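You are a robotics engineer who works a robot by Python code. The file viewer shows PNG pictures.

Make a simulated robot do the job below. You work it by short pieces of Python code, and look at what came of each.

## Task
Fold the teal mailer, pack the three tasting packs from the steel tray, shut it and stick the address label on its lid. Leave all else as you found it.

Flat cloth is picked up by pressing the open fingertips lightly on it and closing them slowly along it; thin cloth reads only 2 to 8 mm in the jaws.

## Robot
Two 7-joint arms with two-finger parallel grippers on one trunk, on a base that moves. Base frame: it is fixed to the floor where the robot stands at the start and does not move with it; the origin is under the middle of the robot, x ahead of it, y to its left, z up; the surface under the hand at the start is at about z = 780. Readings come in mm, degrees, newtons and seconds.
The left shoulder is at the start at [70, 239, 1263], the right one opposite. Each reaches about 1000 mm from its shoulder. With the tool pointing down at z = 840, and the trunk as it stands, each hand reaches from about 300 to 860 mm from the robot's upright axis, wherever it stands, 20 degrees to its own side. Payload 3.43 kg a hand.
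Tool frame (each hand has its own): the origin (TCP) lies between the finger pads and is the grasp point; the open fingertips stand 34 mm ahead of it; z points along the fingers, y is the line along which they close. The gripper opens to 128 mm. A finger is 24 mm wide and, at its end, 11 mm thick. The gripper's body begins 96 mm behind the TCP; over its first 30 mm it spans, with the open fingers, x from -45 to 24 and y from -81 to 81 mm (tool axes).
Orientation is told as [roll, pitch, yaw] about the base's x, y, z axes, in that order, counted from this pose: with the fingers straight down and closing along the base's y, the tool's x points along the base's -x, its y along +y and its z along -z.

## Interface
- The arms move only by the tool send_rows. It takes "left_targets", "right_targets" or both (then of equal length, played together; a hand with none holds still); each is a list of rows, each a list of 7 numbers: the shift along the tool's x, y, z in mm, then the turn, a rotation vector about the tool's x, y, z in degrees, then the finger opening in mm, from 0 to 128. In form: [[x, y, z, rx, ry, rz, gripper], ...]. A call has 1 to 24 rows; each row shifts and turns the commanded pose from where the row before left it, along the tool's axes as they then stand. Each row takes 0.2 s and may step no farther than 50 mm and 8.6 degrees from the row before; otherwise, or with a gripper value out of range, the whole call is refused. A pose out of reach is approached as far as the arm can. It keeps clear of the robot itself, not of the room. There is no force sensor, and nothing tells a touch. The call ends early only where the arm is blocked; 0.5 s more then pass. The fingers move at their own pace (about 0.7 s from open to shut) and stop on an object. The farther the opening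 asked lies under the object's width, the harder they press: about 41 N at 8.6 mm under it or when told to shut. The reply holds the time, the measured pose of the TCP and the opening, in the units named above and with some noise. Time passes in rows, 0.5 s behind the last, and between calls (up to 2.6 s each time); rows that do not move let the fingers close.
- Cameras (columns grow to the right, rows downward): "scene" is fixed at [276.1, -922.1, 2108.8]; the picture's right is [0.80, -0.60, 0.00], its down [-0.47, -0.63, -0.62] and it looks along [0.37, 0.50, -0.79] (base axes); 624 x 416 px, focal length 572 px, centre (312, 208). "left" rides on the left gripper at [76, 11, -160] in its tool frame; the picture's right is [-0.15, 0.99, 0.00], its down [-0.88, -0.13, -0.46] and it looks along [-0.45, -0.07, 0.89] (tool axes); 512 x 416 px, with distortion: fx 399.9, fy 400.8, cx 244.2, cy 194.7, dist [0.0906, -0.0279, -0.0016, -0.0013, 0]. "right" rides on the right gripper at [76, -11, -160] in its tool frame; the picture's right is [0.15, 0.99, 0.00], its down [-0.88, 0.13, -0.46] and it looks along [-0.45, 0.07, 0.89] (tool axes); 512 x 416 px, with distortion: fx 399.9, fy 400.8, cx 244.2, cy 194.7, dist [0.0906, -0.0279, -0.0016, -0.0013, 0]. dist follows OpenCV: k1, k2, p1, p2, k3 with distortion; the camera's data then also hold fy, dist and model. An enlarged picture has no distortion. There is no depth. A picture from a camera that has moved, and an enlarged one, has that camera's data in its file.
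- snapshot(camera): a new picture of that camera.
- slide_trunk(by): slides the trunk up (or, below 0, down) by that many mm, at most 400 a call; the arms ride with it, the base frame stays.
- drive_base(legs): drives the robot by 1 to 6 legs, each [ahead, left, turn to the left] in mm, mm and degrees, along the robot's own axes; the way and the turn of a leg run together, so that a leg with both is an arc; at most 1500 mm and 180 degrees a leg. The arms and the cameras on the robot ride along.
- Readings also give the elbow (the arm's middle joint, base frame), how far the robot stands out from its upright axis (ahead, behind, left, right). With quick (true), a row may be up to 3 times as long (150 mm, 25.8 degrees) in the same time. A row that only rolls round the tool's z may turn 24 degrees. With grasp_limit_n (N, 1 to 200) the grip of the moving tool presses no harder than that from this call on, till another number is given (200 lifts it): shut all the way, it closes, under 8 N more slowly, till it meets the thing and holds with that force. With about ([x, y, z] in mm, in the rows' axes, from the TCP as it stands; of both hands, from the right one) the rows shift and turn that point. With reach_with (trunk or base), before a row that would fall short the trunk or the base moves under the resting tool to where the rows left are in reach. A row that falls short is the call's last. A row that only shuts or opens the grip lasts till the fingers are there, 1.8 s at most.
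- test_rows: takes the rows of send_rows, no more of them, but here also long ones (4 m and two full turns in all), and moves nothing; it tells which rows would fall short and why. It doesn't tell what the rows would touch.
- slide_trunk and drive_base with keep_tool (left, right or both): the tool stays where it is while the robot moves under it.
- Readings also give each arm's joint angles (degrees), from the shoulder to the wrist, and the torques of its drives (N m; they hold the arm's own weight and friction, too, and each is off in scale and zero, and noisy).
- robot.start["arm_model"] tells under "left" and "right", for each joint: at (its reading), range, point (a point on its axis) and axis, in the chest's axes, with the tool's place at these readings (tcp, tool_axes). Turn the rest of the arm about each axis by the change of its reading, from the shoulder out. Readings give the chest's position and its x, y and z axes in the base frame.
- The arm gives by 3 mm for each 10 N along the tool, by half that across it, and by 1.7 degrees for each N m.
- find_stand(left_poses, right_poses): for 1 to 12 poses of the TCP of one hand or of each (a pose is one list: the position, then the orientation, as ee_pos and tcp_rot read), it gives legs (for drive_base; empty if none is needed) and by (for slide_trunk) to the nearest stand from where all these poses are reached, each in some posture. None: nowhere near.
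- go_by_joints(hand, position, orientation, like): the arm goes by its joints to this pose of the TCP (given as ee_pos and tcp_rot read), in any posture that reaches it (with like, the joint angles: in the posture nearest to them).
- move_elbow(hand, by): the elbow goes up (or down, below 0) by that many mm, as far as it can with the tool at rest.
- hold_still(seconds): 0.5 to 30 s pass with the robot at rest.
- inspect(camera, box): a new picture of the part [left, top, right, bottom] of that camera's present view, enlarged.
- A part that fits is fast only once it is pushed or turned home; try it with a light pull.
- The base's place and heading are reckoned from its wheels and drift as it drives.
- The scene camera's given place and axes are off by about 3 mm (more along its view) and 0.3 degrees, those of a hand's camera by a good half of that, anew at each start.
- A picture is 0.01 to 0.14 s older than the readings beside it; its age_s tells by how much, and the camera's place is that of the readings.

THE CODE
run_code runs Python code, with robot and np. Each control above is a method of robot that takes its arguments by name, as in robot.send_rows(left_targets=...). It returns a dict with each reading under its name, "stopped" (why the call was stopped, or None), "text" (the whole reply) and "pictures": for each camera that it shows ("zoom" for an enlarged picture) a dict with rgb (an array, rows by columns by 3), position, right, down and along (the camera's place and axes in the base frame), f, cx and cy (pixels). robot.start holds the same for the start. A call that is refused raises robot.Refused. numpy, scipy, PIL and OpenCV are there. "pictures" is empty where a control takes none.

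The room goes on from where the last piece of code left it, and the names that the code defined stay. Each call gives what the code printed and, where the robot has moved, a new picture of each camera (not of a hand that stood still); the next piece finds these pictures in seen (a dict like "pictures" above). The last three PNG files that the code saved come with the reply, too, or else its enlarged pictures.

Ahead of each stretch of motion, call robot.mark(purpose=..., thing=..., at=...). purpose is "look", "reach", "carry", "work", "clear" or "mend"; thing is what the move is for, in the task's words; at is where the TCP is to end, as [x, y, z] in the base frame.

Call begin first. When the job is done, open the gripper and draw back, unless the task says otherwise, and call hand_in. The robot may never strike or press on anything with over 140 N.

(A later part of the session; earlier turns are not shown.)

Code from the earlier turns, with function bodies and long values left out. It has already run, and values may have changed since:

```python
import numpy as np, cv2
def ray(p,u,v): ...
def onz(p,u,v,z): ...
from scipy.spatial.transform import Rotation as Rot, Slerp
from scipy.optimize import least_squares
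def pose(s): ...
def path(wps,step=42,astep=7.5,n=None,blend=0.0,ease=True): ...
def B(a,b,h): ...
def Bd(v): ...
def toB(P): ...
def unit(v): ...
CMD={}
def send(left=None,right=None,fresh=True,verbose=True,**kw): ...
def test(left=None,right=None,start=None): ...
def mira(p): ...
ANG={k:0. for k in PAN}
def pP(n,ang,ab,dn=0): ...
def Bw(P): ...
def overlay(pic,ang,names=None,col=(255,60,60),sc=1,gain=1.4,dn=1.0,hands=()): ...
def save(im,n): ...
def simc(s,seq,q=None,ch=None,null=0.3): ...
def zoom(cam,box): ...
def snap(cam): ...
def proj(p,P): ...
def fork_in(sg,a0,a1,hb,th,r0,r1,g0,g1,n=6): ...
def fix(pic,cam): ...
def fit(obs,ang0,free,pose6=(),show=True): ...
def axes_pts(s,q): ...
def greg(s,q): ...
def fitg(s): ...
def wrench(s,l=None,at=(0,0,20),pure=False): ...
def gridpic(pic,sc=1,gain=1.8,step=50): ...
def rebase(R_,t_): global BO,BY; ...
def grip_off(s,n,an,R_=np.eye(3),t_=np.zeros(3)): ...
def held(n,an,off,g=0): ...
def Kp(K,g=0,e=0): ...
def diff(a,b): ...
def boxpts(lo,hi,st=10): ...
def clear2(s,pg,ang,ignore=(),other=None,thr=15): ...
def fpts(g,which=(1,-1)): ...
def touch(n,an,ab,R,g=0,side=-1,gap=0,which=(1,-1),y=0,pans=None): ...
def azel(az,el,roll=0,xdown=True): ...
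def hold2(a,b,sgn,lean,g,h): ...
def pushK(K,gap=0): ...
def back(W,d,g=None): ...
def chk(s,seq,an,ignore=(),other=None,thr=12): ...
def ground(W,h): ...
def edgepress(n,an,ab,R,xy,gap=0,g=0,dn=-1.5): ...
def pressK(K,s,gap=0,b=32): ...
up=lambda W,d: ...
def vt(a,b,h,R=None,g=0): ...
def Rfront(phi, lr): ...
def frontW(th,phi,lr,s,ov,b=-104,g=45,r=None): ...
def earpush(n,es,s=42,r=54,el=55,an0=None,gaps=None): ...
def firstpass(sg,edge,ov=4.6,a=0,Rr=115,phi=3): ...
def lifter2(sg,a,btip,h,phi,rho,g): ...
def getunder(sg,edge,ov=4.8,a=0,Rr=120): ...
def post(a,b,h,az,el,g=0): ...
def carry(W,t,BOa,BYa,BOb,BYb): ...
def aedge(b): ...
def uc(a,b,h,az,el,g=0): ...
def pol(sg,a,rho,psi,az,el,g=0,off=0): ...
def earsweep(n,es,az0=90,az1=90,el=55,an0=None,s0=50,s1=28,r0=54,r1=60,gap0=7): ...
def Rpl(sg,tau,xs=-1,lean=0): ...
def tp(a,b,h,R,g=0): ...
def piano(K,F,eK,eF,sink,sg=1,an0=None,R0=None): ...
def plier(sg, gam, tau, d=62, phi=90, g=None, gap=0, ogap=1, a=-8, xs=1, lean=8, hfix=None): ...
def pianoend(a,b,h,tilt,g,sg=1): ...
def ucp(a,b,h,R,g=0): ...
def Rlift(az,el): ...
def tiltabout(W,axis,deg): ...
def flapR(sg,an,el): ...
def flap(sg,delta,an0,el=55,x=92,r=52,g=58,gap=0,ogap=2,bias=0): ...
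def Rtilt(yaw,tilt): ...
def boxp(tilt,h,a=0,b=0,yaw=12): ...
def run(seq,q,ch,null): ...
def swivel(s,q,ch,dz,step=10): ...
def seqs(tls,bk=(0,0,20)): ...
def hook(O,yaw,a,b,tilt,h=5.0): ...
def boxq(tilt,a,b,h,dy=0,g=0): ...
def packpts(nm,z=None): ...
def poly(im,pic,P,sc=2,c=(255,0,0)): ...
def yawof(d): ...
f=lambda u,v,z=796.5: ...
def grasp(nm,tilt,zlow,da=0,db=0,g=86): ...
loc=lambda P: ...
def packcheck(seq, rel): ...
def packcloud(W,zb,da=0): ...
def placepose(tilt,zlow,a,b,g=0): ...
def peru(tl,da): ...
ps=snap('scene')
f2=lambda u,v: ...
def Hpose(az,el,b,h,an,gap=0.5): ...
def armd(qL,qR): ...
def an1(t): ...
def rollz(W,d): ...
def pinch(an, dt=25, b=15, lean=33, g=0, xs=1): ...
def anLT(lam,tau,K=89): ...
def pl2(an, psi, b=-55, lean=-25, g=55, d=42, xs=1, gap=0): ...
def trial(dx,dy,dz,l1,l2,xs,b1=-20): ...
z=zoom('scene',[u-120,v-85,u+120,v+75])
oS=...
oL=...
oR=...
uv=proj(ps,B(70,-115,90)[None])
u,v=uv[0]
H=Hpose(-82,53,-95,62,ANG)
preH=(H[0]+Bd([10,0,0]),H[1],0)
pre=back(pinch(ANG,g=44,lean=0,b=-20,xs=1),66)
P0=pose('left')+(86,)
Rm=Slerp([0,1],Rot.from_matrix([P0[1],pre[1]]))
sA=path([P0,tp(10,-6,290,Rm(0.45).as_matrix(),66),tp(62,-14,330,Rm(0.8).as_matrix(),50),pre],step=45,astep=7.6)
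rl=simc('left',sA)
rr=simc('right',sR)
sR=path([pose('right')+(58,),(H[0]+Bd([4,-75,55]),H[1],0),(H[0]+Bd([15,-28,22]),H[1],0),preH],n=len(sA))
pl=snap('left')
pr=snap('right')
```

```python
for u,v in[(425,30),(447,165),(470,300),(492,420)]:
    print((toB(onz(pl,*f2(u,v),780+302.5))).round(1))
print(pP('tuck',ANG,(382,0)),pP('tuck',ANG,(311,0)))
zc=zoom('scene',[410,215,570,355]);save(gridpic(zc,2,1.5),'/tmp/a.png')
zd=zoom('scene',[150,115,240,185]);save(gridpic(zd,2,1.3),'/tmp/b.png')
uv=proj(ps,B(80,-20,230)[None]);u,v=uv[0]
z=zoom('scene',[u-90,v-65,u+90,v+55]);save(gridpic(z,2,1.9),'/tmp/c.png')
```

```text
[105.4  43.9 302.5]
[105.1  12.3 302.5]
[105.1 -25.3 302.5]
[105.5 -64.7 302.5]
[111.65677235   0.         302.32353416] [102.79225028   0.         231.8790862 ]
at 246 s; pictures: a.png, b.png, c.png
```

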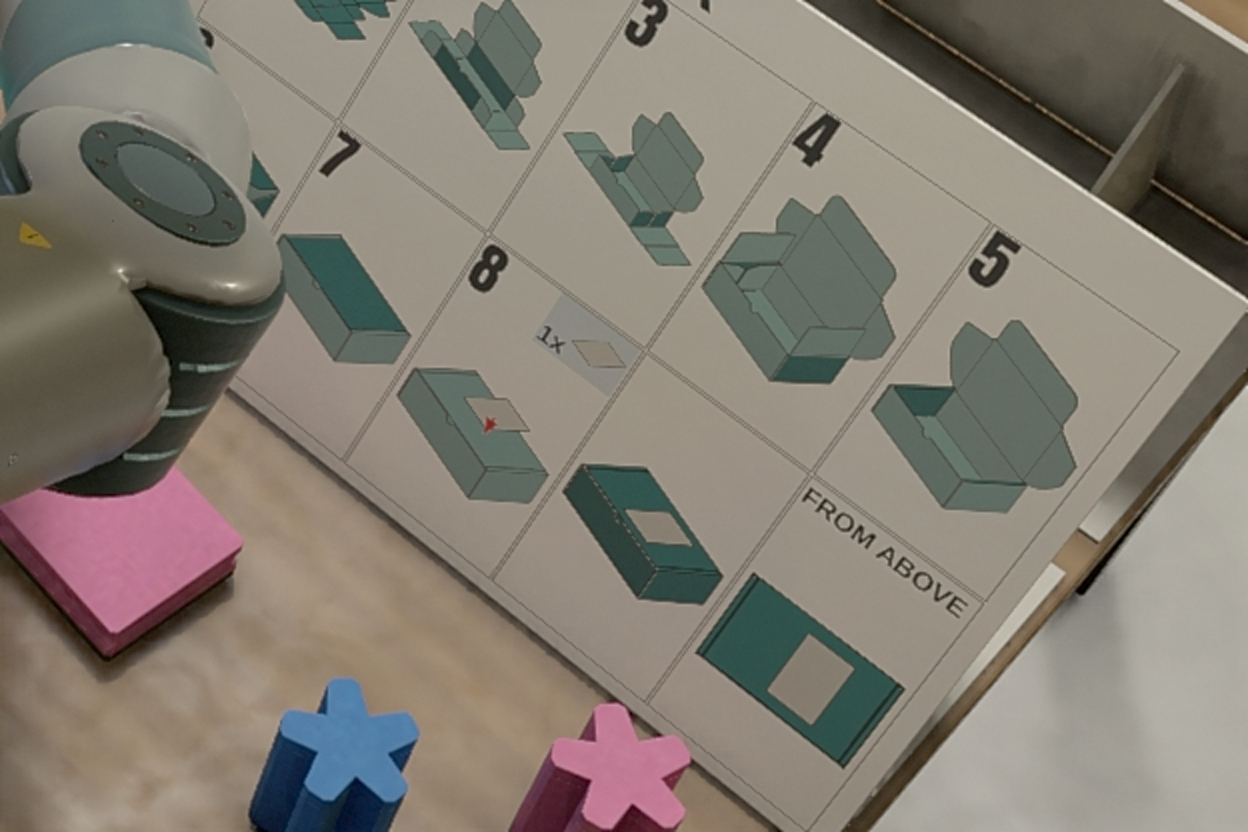

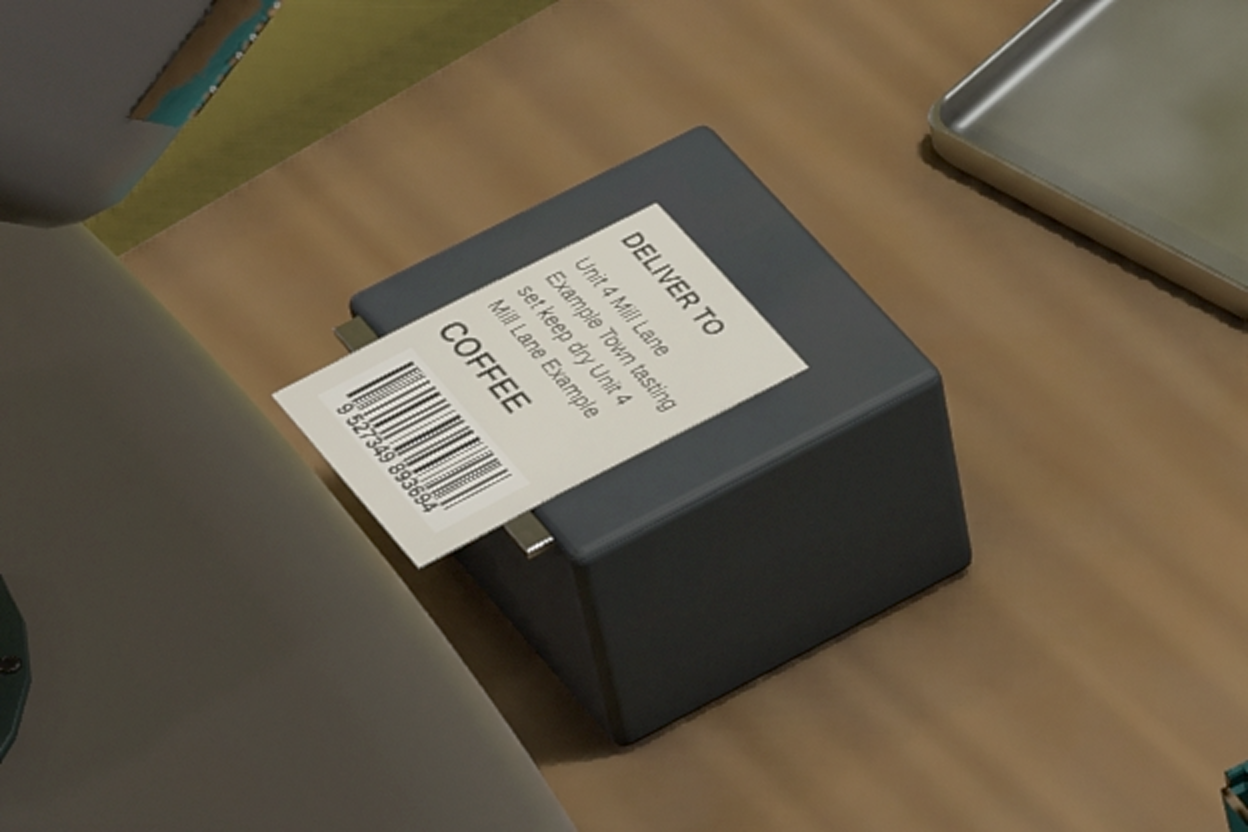

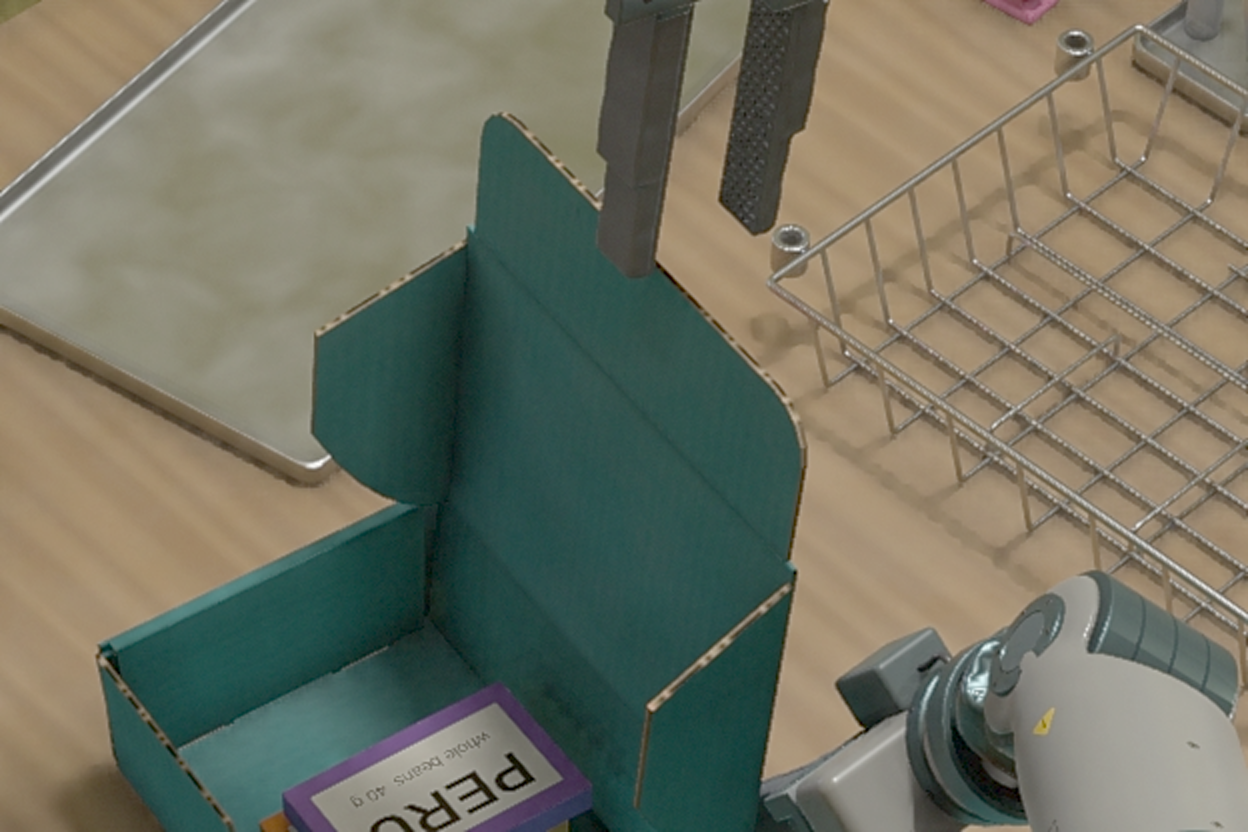

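```python
ANG.update(lid=-3.7,tuck=4.5)
H=Hpose(-82,53,-95,62,ANG,gap=1.0)
G0=pinch(ANG,lean=0,b=-20,g=22)
sD=path([CMD['left'],G0],step=28)
sH=path([CMD['right'],H],n=len(sD))
robot.mark(purpose='reach',thing="mailer's tuck flap",at=G0[0].tolist())
send(left=sD+[(G0[0],G0[1],0)]*3,right=sH,fresh=False)
print(wrench('left',pure=True),wrench('right',pure=True))
def an1(t):
    an=dict(ANG);an['tuck']=t;an['lid']=ANG['lid']+6*(t-4.5)/104;return an
w=np.ones(15);w[0]=.6;w[-1]=.5;ts=4.5+np.cumsum(w)/w.sum()*103.5
s1=[up(pinch(an1(t),lean=0,b=-20),2.0*min(1,t/60)) for t in ts]
chk('left',s1,[an1(t) for t in ts],ignore=('tuck',),other=H,thr=16)
print(test(left=s1));print(simc('left',s1)[3][::2].round())
```

```text
t 248.5 stopped None
["left joints allow a turn about the tool's z of: [130.0, -220.0]", "right joints allow a turn about the tool's z of: [50.0, -290.0]"]
left [ 955.6  -91.1 1071.3] B [102.6 -20.7 291.3] rpy [-2.2, 0.1, -93.4] g 2.2 err [-1.8 -0.7  0.4] 0.4deg 
   q [71.7, 41.5, -79.0, 93.8, 77.7, -91.0, -41.9] el [727.4, 149.4, 1323.2] tq [26.32, 2.18, 11.23, 1.71, -0.28, -0.35, 0.18]
right [ 948.  -188.2  870.3] B [ 100.2 -118.    90.3] rpy [-0.2, -36.8, 95.2] g 0.2 err [ 0.  -2.8  1.1] 0.3deg 
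   q [58.2, 1.6, -92.2, 52.4, -81.4, 43.7, 121.2] el [756.2, -570.4, 1195.6] tq [26.76, -6.15, 6.93, 3.28, 0.52, -0.42, -0.01]
base [323.8, -347.1, -0.5] chest [330.1, -343.9, 1423.3]
(array([ 1.2, -1.1,  2.3]), array([0., 0., 0.])) (array([-0.8,  0.7, -0.8]), array([ 0., -0.,  0.]))
every row is in reach
[[  69.   43.  -76.   98.   73.  -90.  -40.]
 [  62.   49.  -72.  113.   56.  -84.  -32.]
 [  51.   53.  -69.  124.   35.  -78.  -24.]
 [  37.   55.  -65.  130.   10.  -73.  -19.]
 [  19.   53.  -57.  129.  -18.  -64.  -14.]
 [   3.   46.  -46.  121.  -47.  -51.   -4.]
 [  -4.   38.  -39.  109.  -83.  -43.   20.]
 [   1.   37.  -48.   97. -102.  -55.   40.]]
at 249 s; pictures: scene, right, left
```

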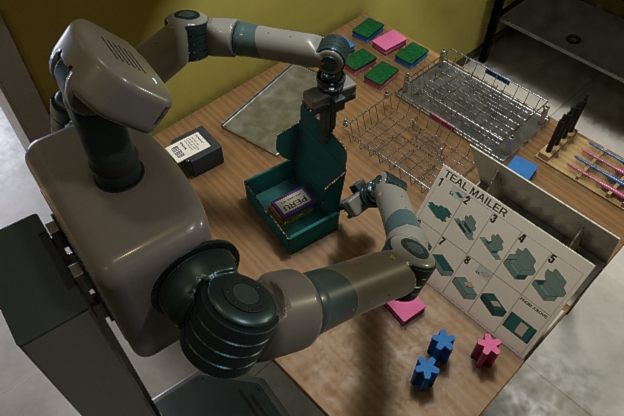

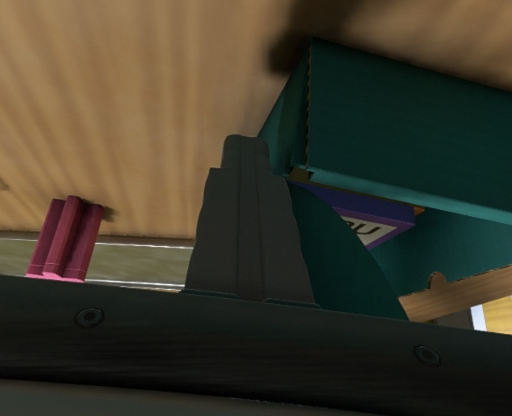

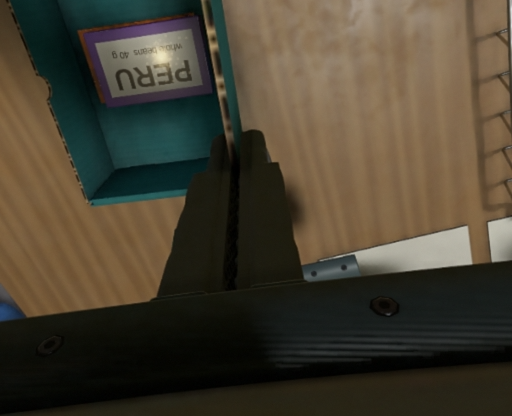

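```python
pl=snap('left');pr=snap('right')
save(overlay(pl,ANG,names=['K','lid','tuck','dL','dR','F','oR'],sc=2,gain=1.8,dn=0),'/tmp/a.png')
save(overlay(pr,ANG,names=['K','lid','tuck','dR','oR'],sc=2,gain=2.0,dn=-1.5),'/tmp/b.png')
uv=proj(ps,B(100,-20,250)[None]);u,v=uv[0]
z=zoom('scene',[u-54,v-36,u+54,v+36]);save(gridpic(z,2,2.3),'/tmp/c.png')
```

```text
at 249 s; pictures: a.png, b.png, c.png
```

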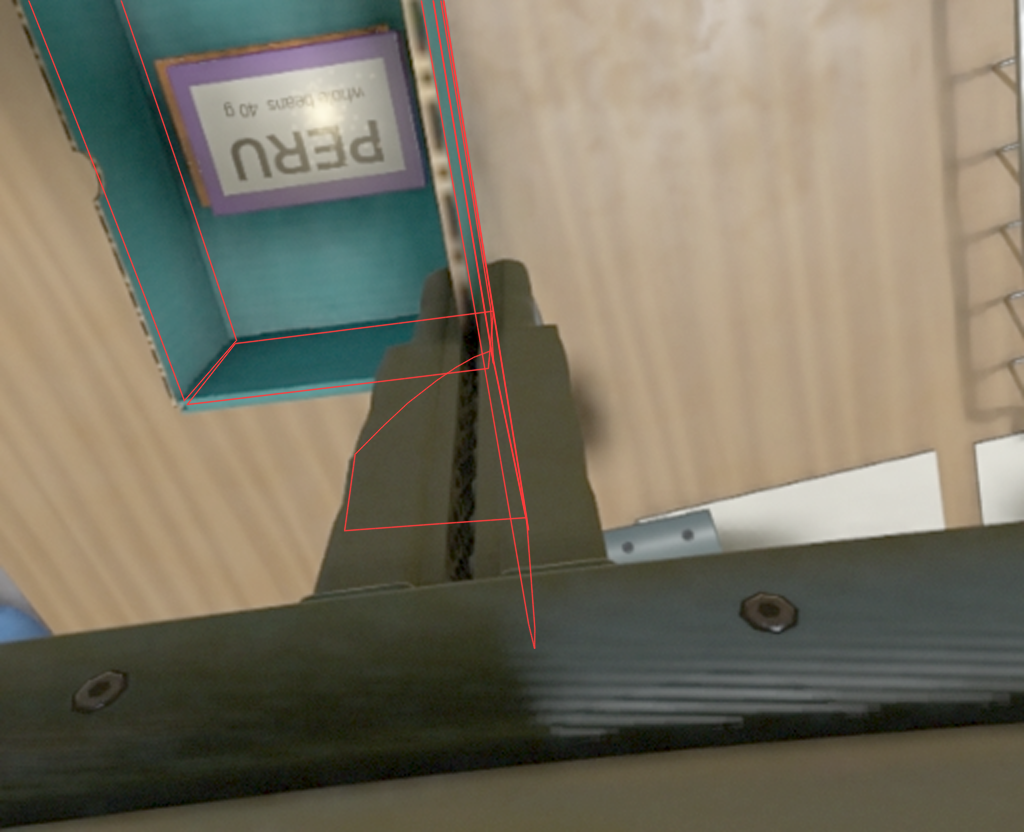

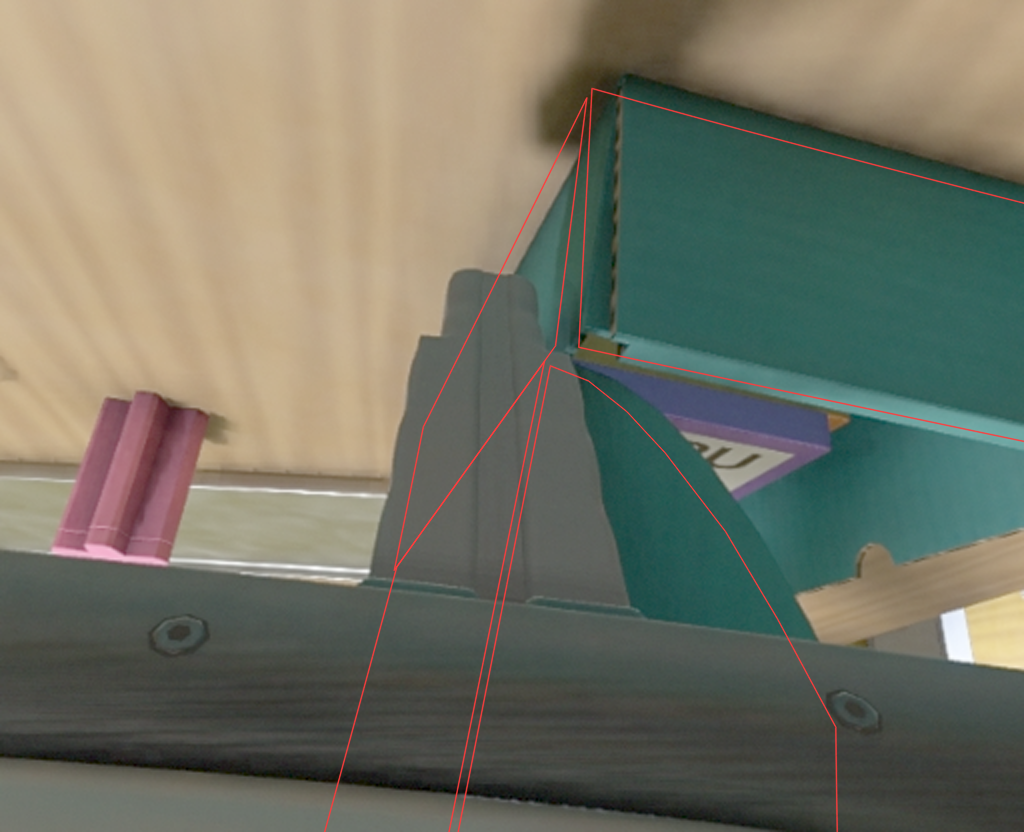

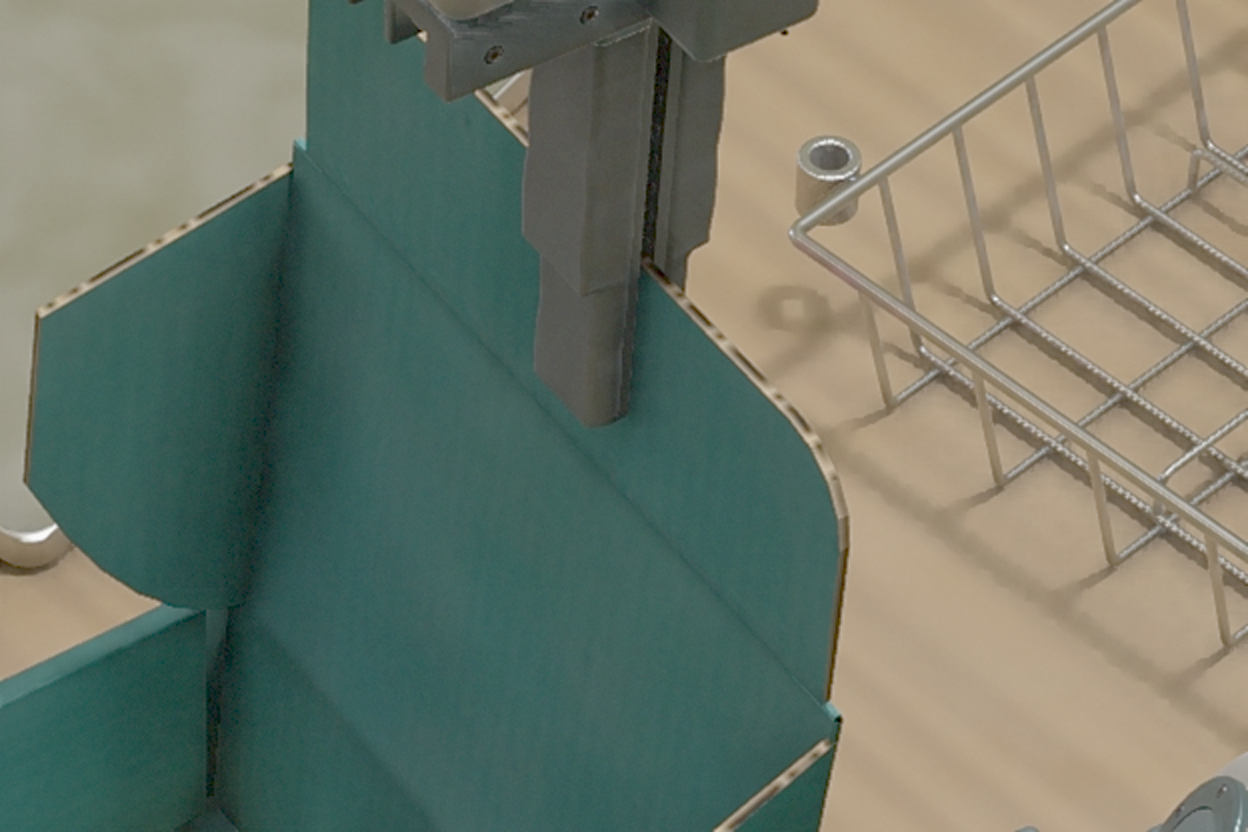

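```python
rebase(np.eye(3),[-4,0,0]);ANG.update(lid=-5.1,tuck=5.9)
print(pinch(ANG,lean=0,b=-20)[0]-CMD['left'][0])
def an1(t):
    an=dict(ANG);an['tuck']=t;an['lid']=ANG['lid']+7*(t-5.9)/102;return an
ts=5.9+np.cumsum(w)/w.sum()*102
s1=[up(pinch(an1(t),lean=0,b=-20),1.5*min(1,t/60)) for t in ts]
chk('left',s1,[an1(t) for t in ts],ignore=('tuck',),other=H,thr=14)
robot.mark(purpose='work',thing="mailer's tuck flap",at=s1[-1][0].tolist())
send(left=s1,fresh=False)
print(wrench('left'),wrench('right',pure=True))
an=an1(ts[-1])
pl=snap('left');pr=snap('right')
save(overlay(pl,an,names=['K','lid','tuck','dL','dR','F','oR'],sc=2,gain=1.8,dn=0),'/tmp/a.png')
save(overlay(pr,an,names=['K','lid','tuck','dR','oR'],sc=2,gain=2.0,dn=-1.5),'/tmp/b.png')
uv=proj(ps,B(20,0,130)[None]);u,v=uv[0]
z=zoom('scene',[u-105,v-70,u+105,v+70]);save(gridpic(z,2,1.9),'/tmp/c.png')
```

```text
[-0.28168937  0.01499044 -0.49424166]
t 252.0 stopped None
["left joints allow a turn about the tool's z of: [210.0, -130.0]"]
left [878.4 -86.8 998.4] B [ 29.3 -20.5 218.4] rpy [106.7, 0.2, -93.4] g 2.2 err [-1.2 -0.5  0.7] 0.4deg 
   q [23.5, 45.6, -84.1, 98.9, -85.5, -78.0, 36.9] el [527.6, 176.4, 1125.1] tq [12.25, 9.55, 6.68, 5.61, -1.31, -1.58, 0.03]
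right [ 947.9 -188.   870.3] B [ 104.1 -117.8   90.3] rpy [-0.2, -36.8, 95.2] g 0.2 err [-0.1 -2.6  1.1] 0.3deg 
   q [58.4, 1.7, -92.2, 52.6, -81.4, 43.9, 121.4] el [755.9, -563.9, 1193.5] tq [27.09, -5.25, 7.29, 3.16, 0.57, -0.31, -0.04]
base [323.8, -347.1, -0.5] chest [328.1, -342.6, 1420.7]
(array([ 1.1, -1.3,  0.3]), array([-0.28, -0.58,  0.39])) (array([-1. , -0.6,  0.6]), array([ 0., -0.,  0.]))
at 252 s; pictures: scene, left, a.png, b.png, c.png
```

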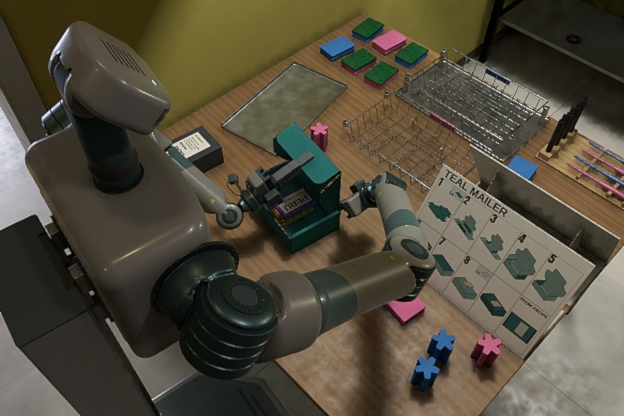

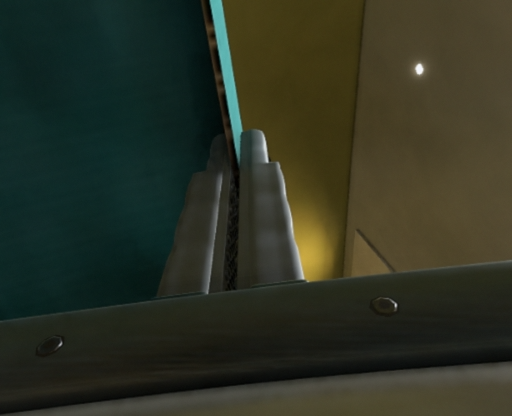

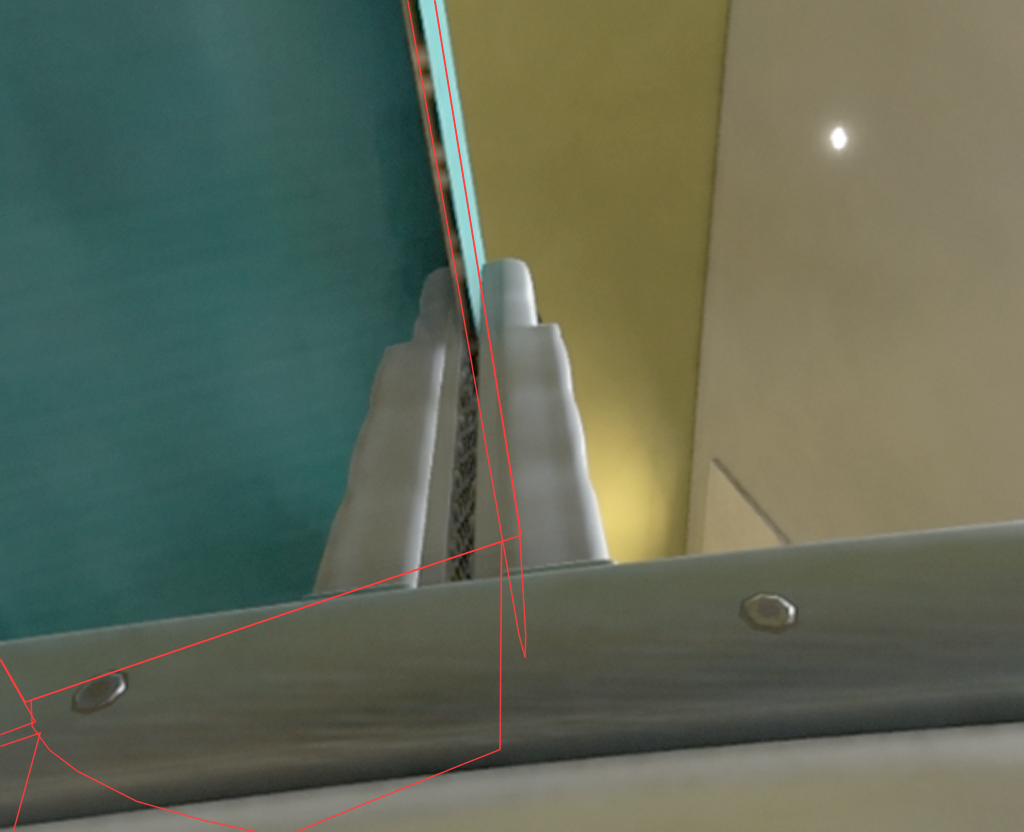

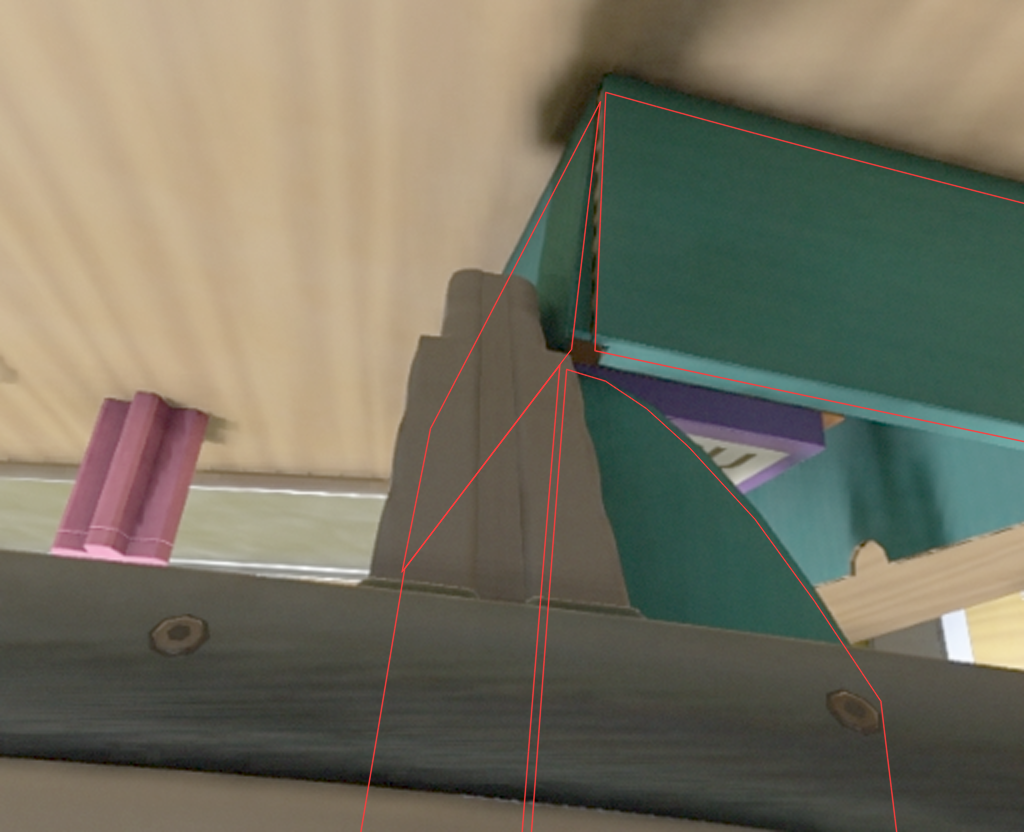

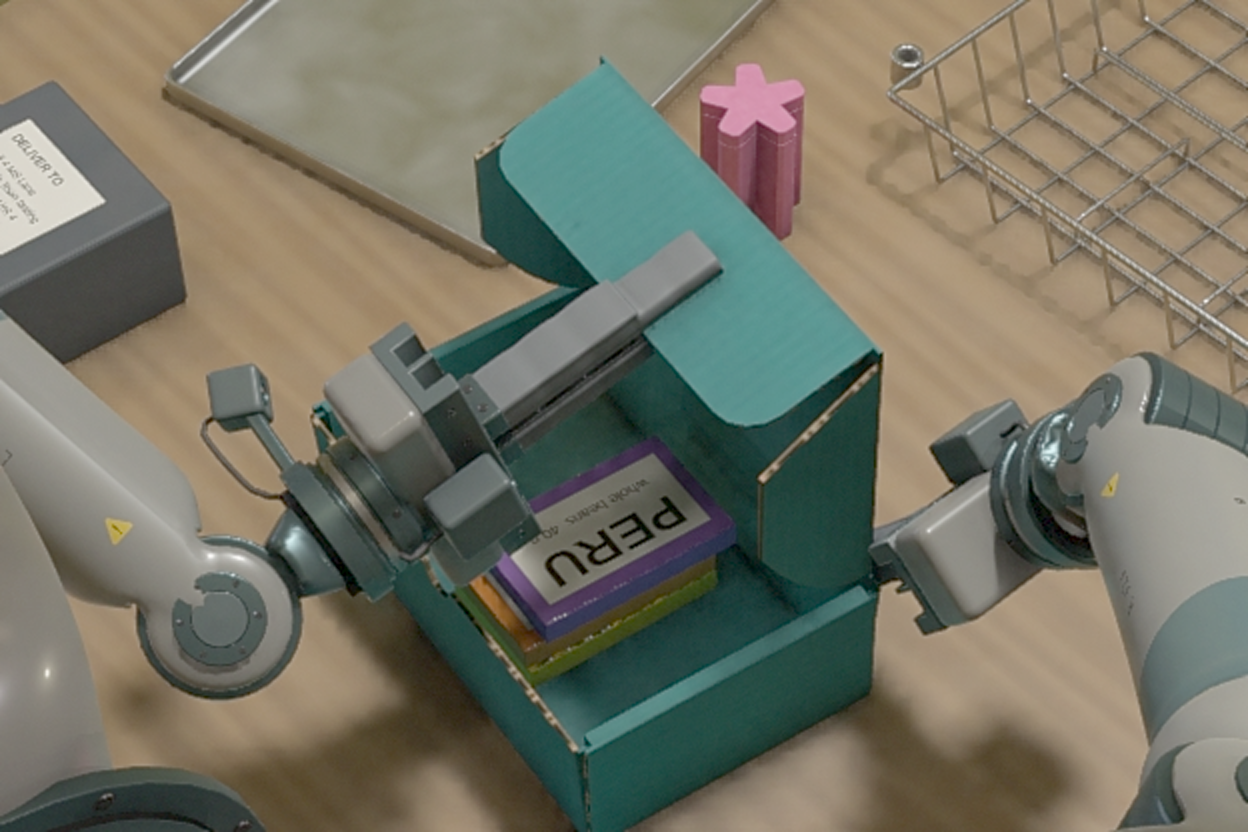

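```python
bW=-62;L2=-8
def anr(lam,tau):
    an=dict(ANG);an['lid']=90+lam-an['K'];an['tuck']=tau;return an
e1=up(pinch(anr(-3,64),lean=0,b=-20),1.0)
e2=pinch(anr(-3,54),lean=0,b=-20,g=34,dt=30)
e3=pinch(anr(-3,54),lean=0,b=-32,g=36,dt=86)
e3=tiltabout(e3,(0,1,0),14)
hov=up(pl2(anr(0,55),4,b=bW,lean=L2,d=43)[0],24)
e4=(hov[0]+Bd([-52,10,14]),Slerp([0,1],Rot.from_matrix([e3[1],hov[1]]))(0.55).as_matrix(),50)
tb=[up(pinch(anr(-1.3-1.7*(108-t)/44,t),lean=0,b=-20),1.3) for t in(103.5,96,88,80,72,64)]
tr=tb+path([e1,e2],n=2,ease=False)+path([e2,e3,e4,hov],step=30,astep=7.5,blend=10)
print(len(tr))
for lam,tau in[(-3,54),(-6,46),(0,60)]:
    print(lam,tau);chk('left',tr[7:],anr(lam,tau),other=H,thr=10)
r=simc('left',tr);print(r[:3],r[3][:,3].round());print(test(left=tr))
print([toB(x[0]+x[1]@[0,0,34]).round().tolist() for x in tr])
```

```text
16
-3 54
-6 46
  left 0 [ 68. -20. 252.] {'tuck': ('f+', -1.1)}
  left 1 [ 56. -23. 262.] {'tuck': ('f+', 0.4)}
  left 2 [ 35. -29. 279.] {'tuck': ('f+', 6.2)}
  left 7 [ 72. -71. 295.] {'tuck': ('f-', 8.9)}
  left 8 [ 81. -74. 292.] {'tuck': ('f-', 1.8)}
0 60
  left 0 [ 68. -20. 252.] {'tuck': ('f-r', 1.0)}
  left 1 [ 56. -23. 262.] {'tuck': ('f-', -0.8)}
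  left 2 [ 35. -29. 279.] {'tuck': ('f-', 1.4)}
(242, np.float64(0.1), array([ 66.,  43., -68., 105.,  75., -90., -35.])) [103. 110. 117. 123. 127. 130. 131. 132. 134. 137. 137. 133. 128. 119.
 110. 105.]
every row is in reach
[[63.0, -20.0, 229.0], [63.0, -20.0, 232.0], [64.0, -20.0, 236.0], [66.0, -20.0, 240.0], [67.0, -20.0, 243.0], [70.0, -20.0, 246.0], [69.0, -20.0, 249.0], [68.0, -20.0, 252.0], [56.0, -23.0, 262.0], [35.0, -29.0, 279.0], [27.0, -38.0, 291.0], [32.0, -49.0, 298.0], [37.0, -59.0, 305.0], [53.0, -66.0, 302.0], [72.0, -71.0, 295.0], [81.0, -74.0, 292.0]]
at 252 s; pictures: scene
```

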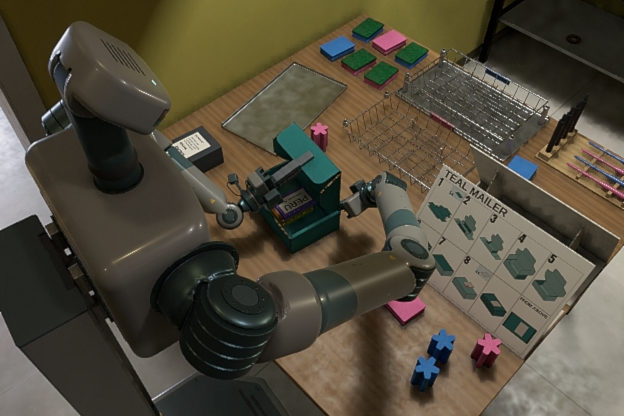

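```python
hov=up(pl2(anr(0,55),4,b=bW-4,lean=L2,d=44)[0],29)
e4=(hov[0]+Bd([-52,10,12]),Slerp([0,1],Rot.from_matrix([e3[1],hov[1]]))(0.55).as_matrix(),50)
tr=tb+path([e1,e2],n=2,ease=False)+path([e2,e3,e4,hov],step=30,astep=7.5,blend=10)
robot.mark(purpose='reach',thing="mailer's lid",at=hov[0].tolist())
send(left=tr,fresh=False)
an=anr(-3,55)
pl=snap('left');pr=snap('right')
save(overlay(pl,an,names=['K','lid','tuck','dL','dR','F','oR'],sc=2,gain=1.8,dn=-1.5),'/tmp/a.png')
save(overlay(pr,an,names=['K','lid','tuck','dR','oR'],sc=2,gain=2.0,dn=-1.5),'/tmp/b.png')
uv=proj(ps,B(20,0,150)[None]);u,v=uv[0]
z=zoom('scene',[u-111,v-74,u+111,v+74]);save(gridpic(z,2,1.9),'/tmp/c.png')
```

```text
t 255.8 stopped None
["left joints allow a turn about the tool's z of: [140.0, -210.0]"]
left [ 923.7 -144.3 1113.4] B [ 77.6 -75.5 333.4] rpy [4.3, -8.1, -94.0] g 54.7 err [-0.4 -2.3  2.5] 0.5deg 
   q [69.9, 43.9, -72.8, 107.3, 77.6, -87.8, -32.8] el [711.5, 167.3, 1315.1] tq [23.13, 3.02, 9.94, 1.04, -0.35, -0.41, 0.07]
right [ 947.8 -187.6  870.2] B [ 104.  -117.4   90.2] rpy [-0.2, -36.8, 95.3] g 0.2 err [-0.2 -2.2  1. ] 0.3deg 
   q [58.5, 1.9, -92.4, 53.2, -81.7, 43.7, 121.9] el [757.9, -572.5, 1196.5] tq [26.9, -5.59, 7.46, 2.38, 0.45, -0.48, -0.01]
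base [323.8, -347.1, -0.5] chest [329.2, -345.0, 1418.8]
at 256 s; pictures: scene, left, a.png, b.png, c.png
```

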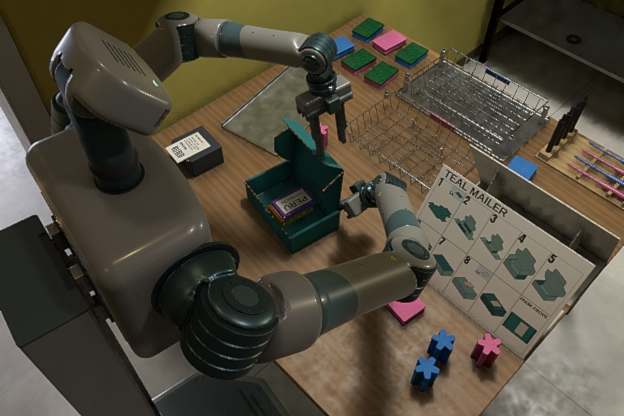

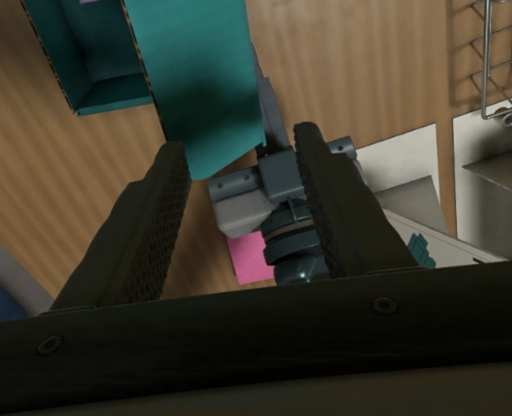

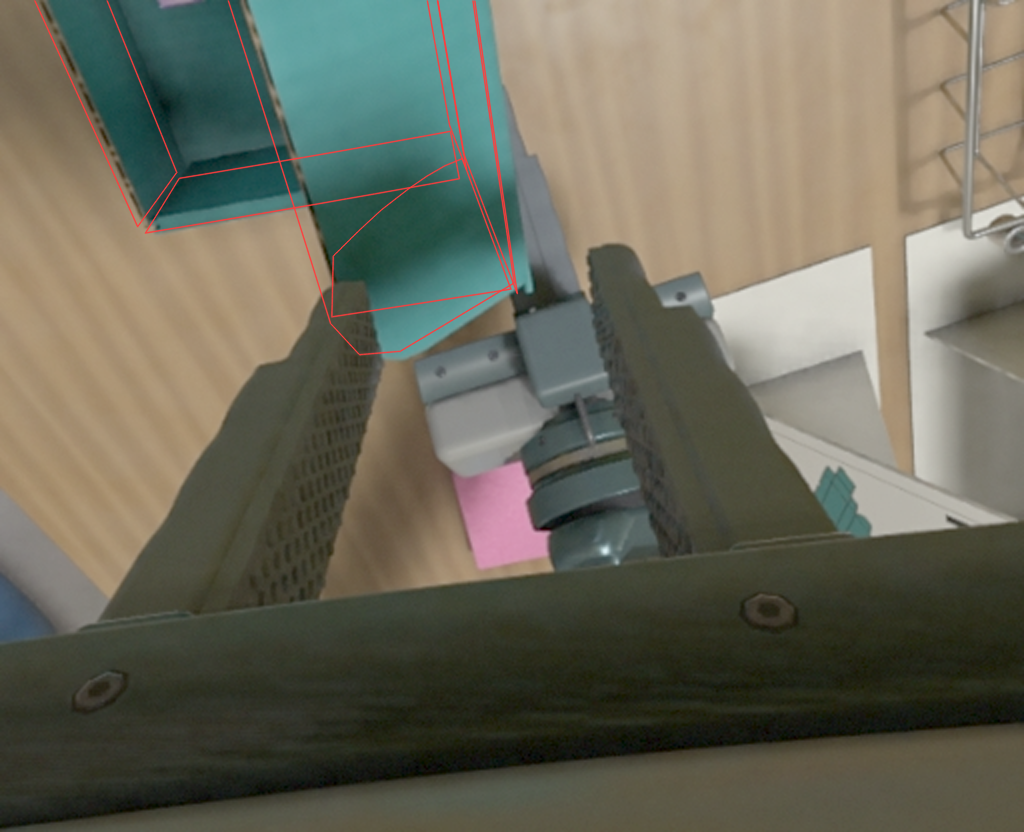

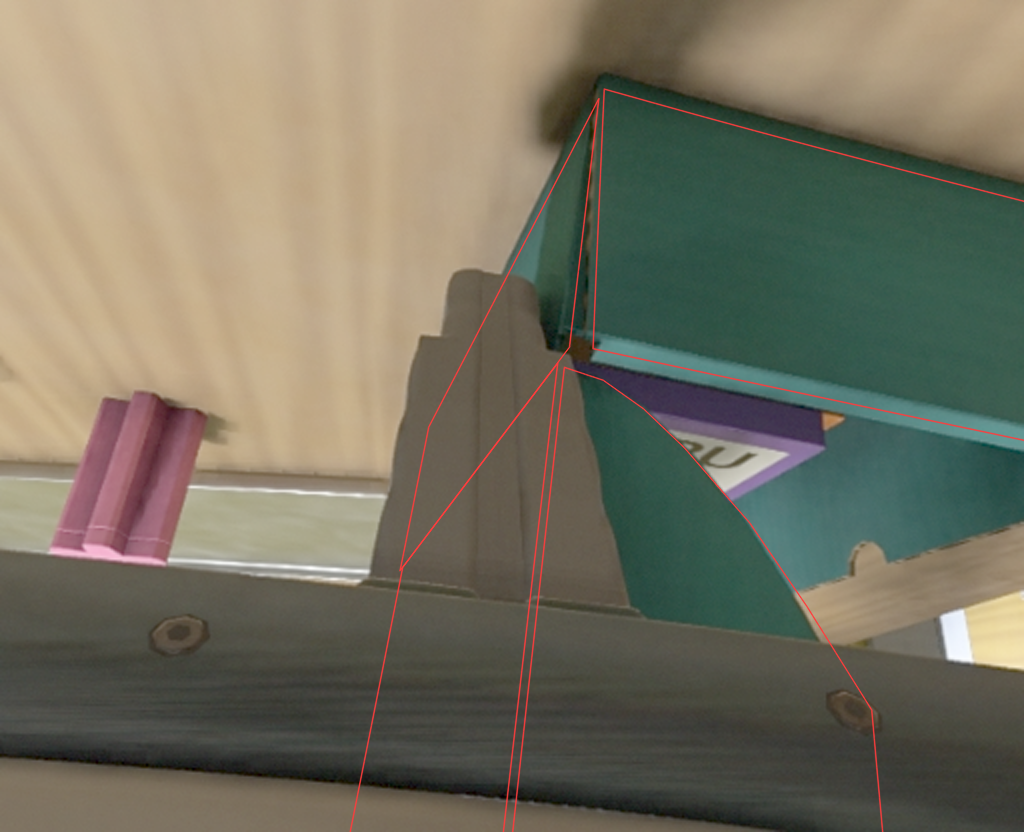

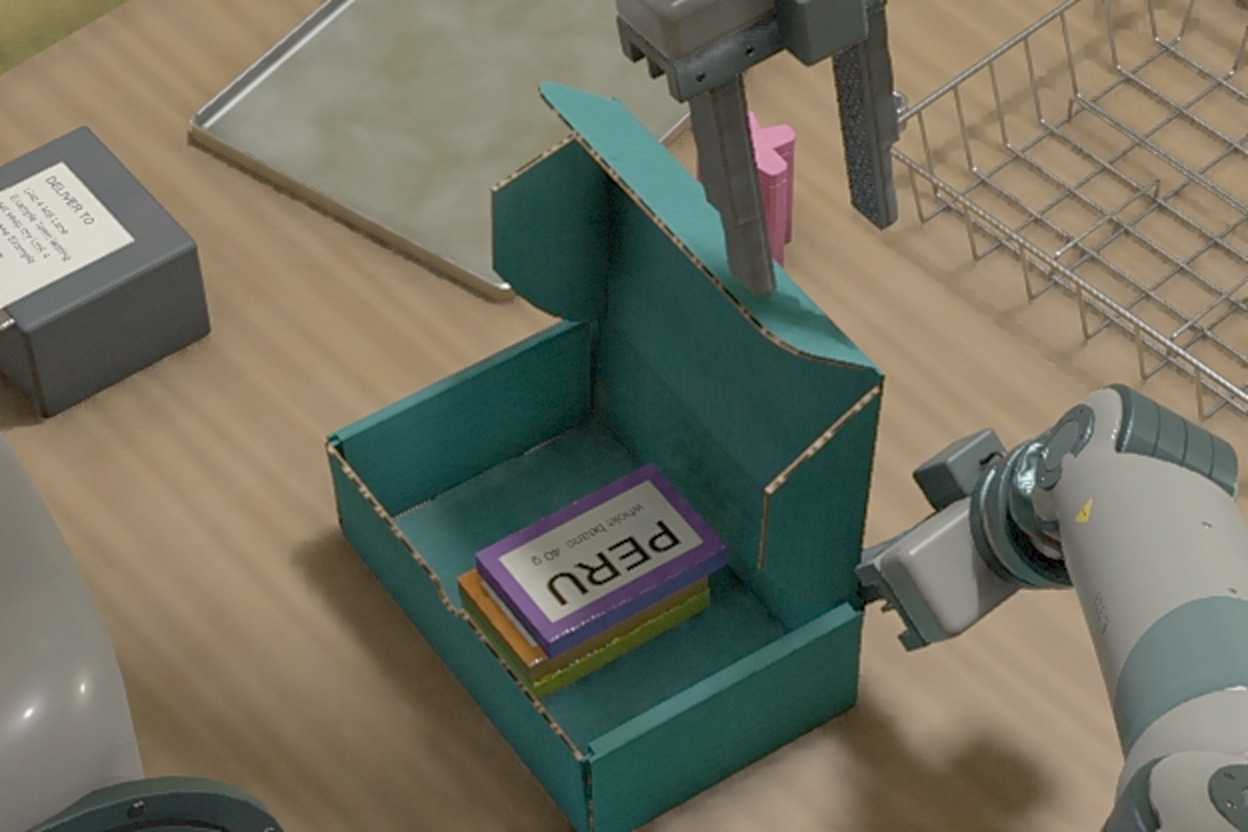

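```python
def fitL(obs,lines,ang0,free,pose6=('a','b','rz')):
    """lines: (pic,u,v,panel,p0,p1,dn)"""
    def build(x):
        an=dict(ang0);an.update(zip(free,x));d=dict(zip(pose6,x[len(free):]))
        return an,Rot.from_euler('xyz',[d.get(k,0) for k in('ra','rb','rz')],degrees=True).as_matrix(),np.array([d.get(k,0) for k in('a','b','h')])
    def res(x):
        an,R,t=build(x);out=[]
        for pic,u,v,n,ab,dn in obs:
            P=Bw(R@pP(n,an,ab,dn)+t);o,d=ray(pic,u,v);out+=list(np.cross(P-o,d))
        for pic,u,v,n,p0,p1,dn in lines:
            P=Bw(R@pP(n,an,p0,dn)+t);Q=Bw(R@pP(n,an,p1,dn)+t);o,d=ray(pic,u,v);m=unit(np.cross(Q-P,d));out.append((P-o)@m)
        return np.r_[out,0.03*x[len(free):],0.03*(x[:len(free)]-x0[:len(free)])]
    x0=np.r_[[ang0[k] for k in free],np.zeros(len(pose6))];s=least_squares(res,x0)
    print({k:round(float(v),1) for k,v in zip(list(free)+list(pose6),s.x)},'pts',np.linalg.norm(s.fun[:3*len(obs)].reshape(-1,3),axis=1).round(1),'lines',s.fun[3*len(obs):3*len(obs)+len(lines)].round(1))
    return build(s.x)
TE=((382,-80),(382,80));FE=((-157.5,-100),(-157.5,100));CE=((311,-100),(311,100))
oS=[(z,*f2(768,491),'dR',(279,-181),0),(z,*f2(762,567),'dR',(223,-181),0),(z,*f2(494,188),'dL',(279,181),0),(z,*f2(493,266),'dL',(223,181),0),
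    (z,*f2(882,377),'lid',(311,-112.5),0),(z,*f2(857,706),'base',(80.7,-123.5),-1.5),(z,*f2(584,760),'F',(-157.5,-120.5),0),(z,*f2(330,444),'F',(-157.5,120.5),0),(z,*f2(340,527),'base',(-80,123.5),-1.5)]
lS=[(z,*f2(580,140),'tuck',*TE,0),(z,*f2(730,295),'tuck',*TE,0)]
fitL(oS,lS,an,['dR','dL','lid','tuck'])
oH=[(pl,*f2(531,291),'lid',(311,-112.5),-1.5),(pl,*f2(149,227),'F',(-157.5,-120.5),0),(pr,*f2(603,72),'base',(80.7,-123.5),-1.5)]
lH=[(pl,*f2(248,10),'tuck',*TE,0),(pl,*f2(326,262),'tuck',*TE,0),(pl,*f2(51,10),'F',*FE,0),(pl,*f2(105,130),'F',*FE,0),(pl,*f2(494,10),'lid',*CE,-1.5),(pr,*f2(900,557),'F',*FE,0),(pr,*f2(1000,530),'F',*FE,0)]
rs=fitL(oH,lH,an,['lid','tuck'])
save(gridpic(zoom('right',[250,130,350,211]),2,2.5),'/tmp/a.png')
save(gridpic(zoom('left',[10,0,170,130]),2,2.2),'/tmp/b.png')
```

```text
{'dR': 84.0, 'dL': 85.9, 'lid': -0.6, 'tuck': 54.7, 'a': 0.2, 'b': 4.1, 'rz': 0.6} pts [0.3 1.8 0.9 1.2 1.6 0.6 1.6 2.3 3.3] lines [-0.7  0.7]
{'lid': -0.6, 'tuck': 57.1, 'a': 3.2, 'b': -1.8, 'rz': -0.2} pts [1.6 1.  2.1] lines [-0.2  0.2  0.2  0.4 -0.1  0.4 -0.6]
at 256 s; pictures: a.png, b.png
```

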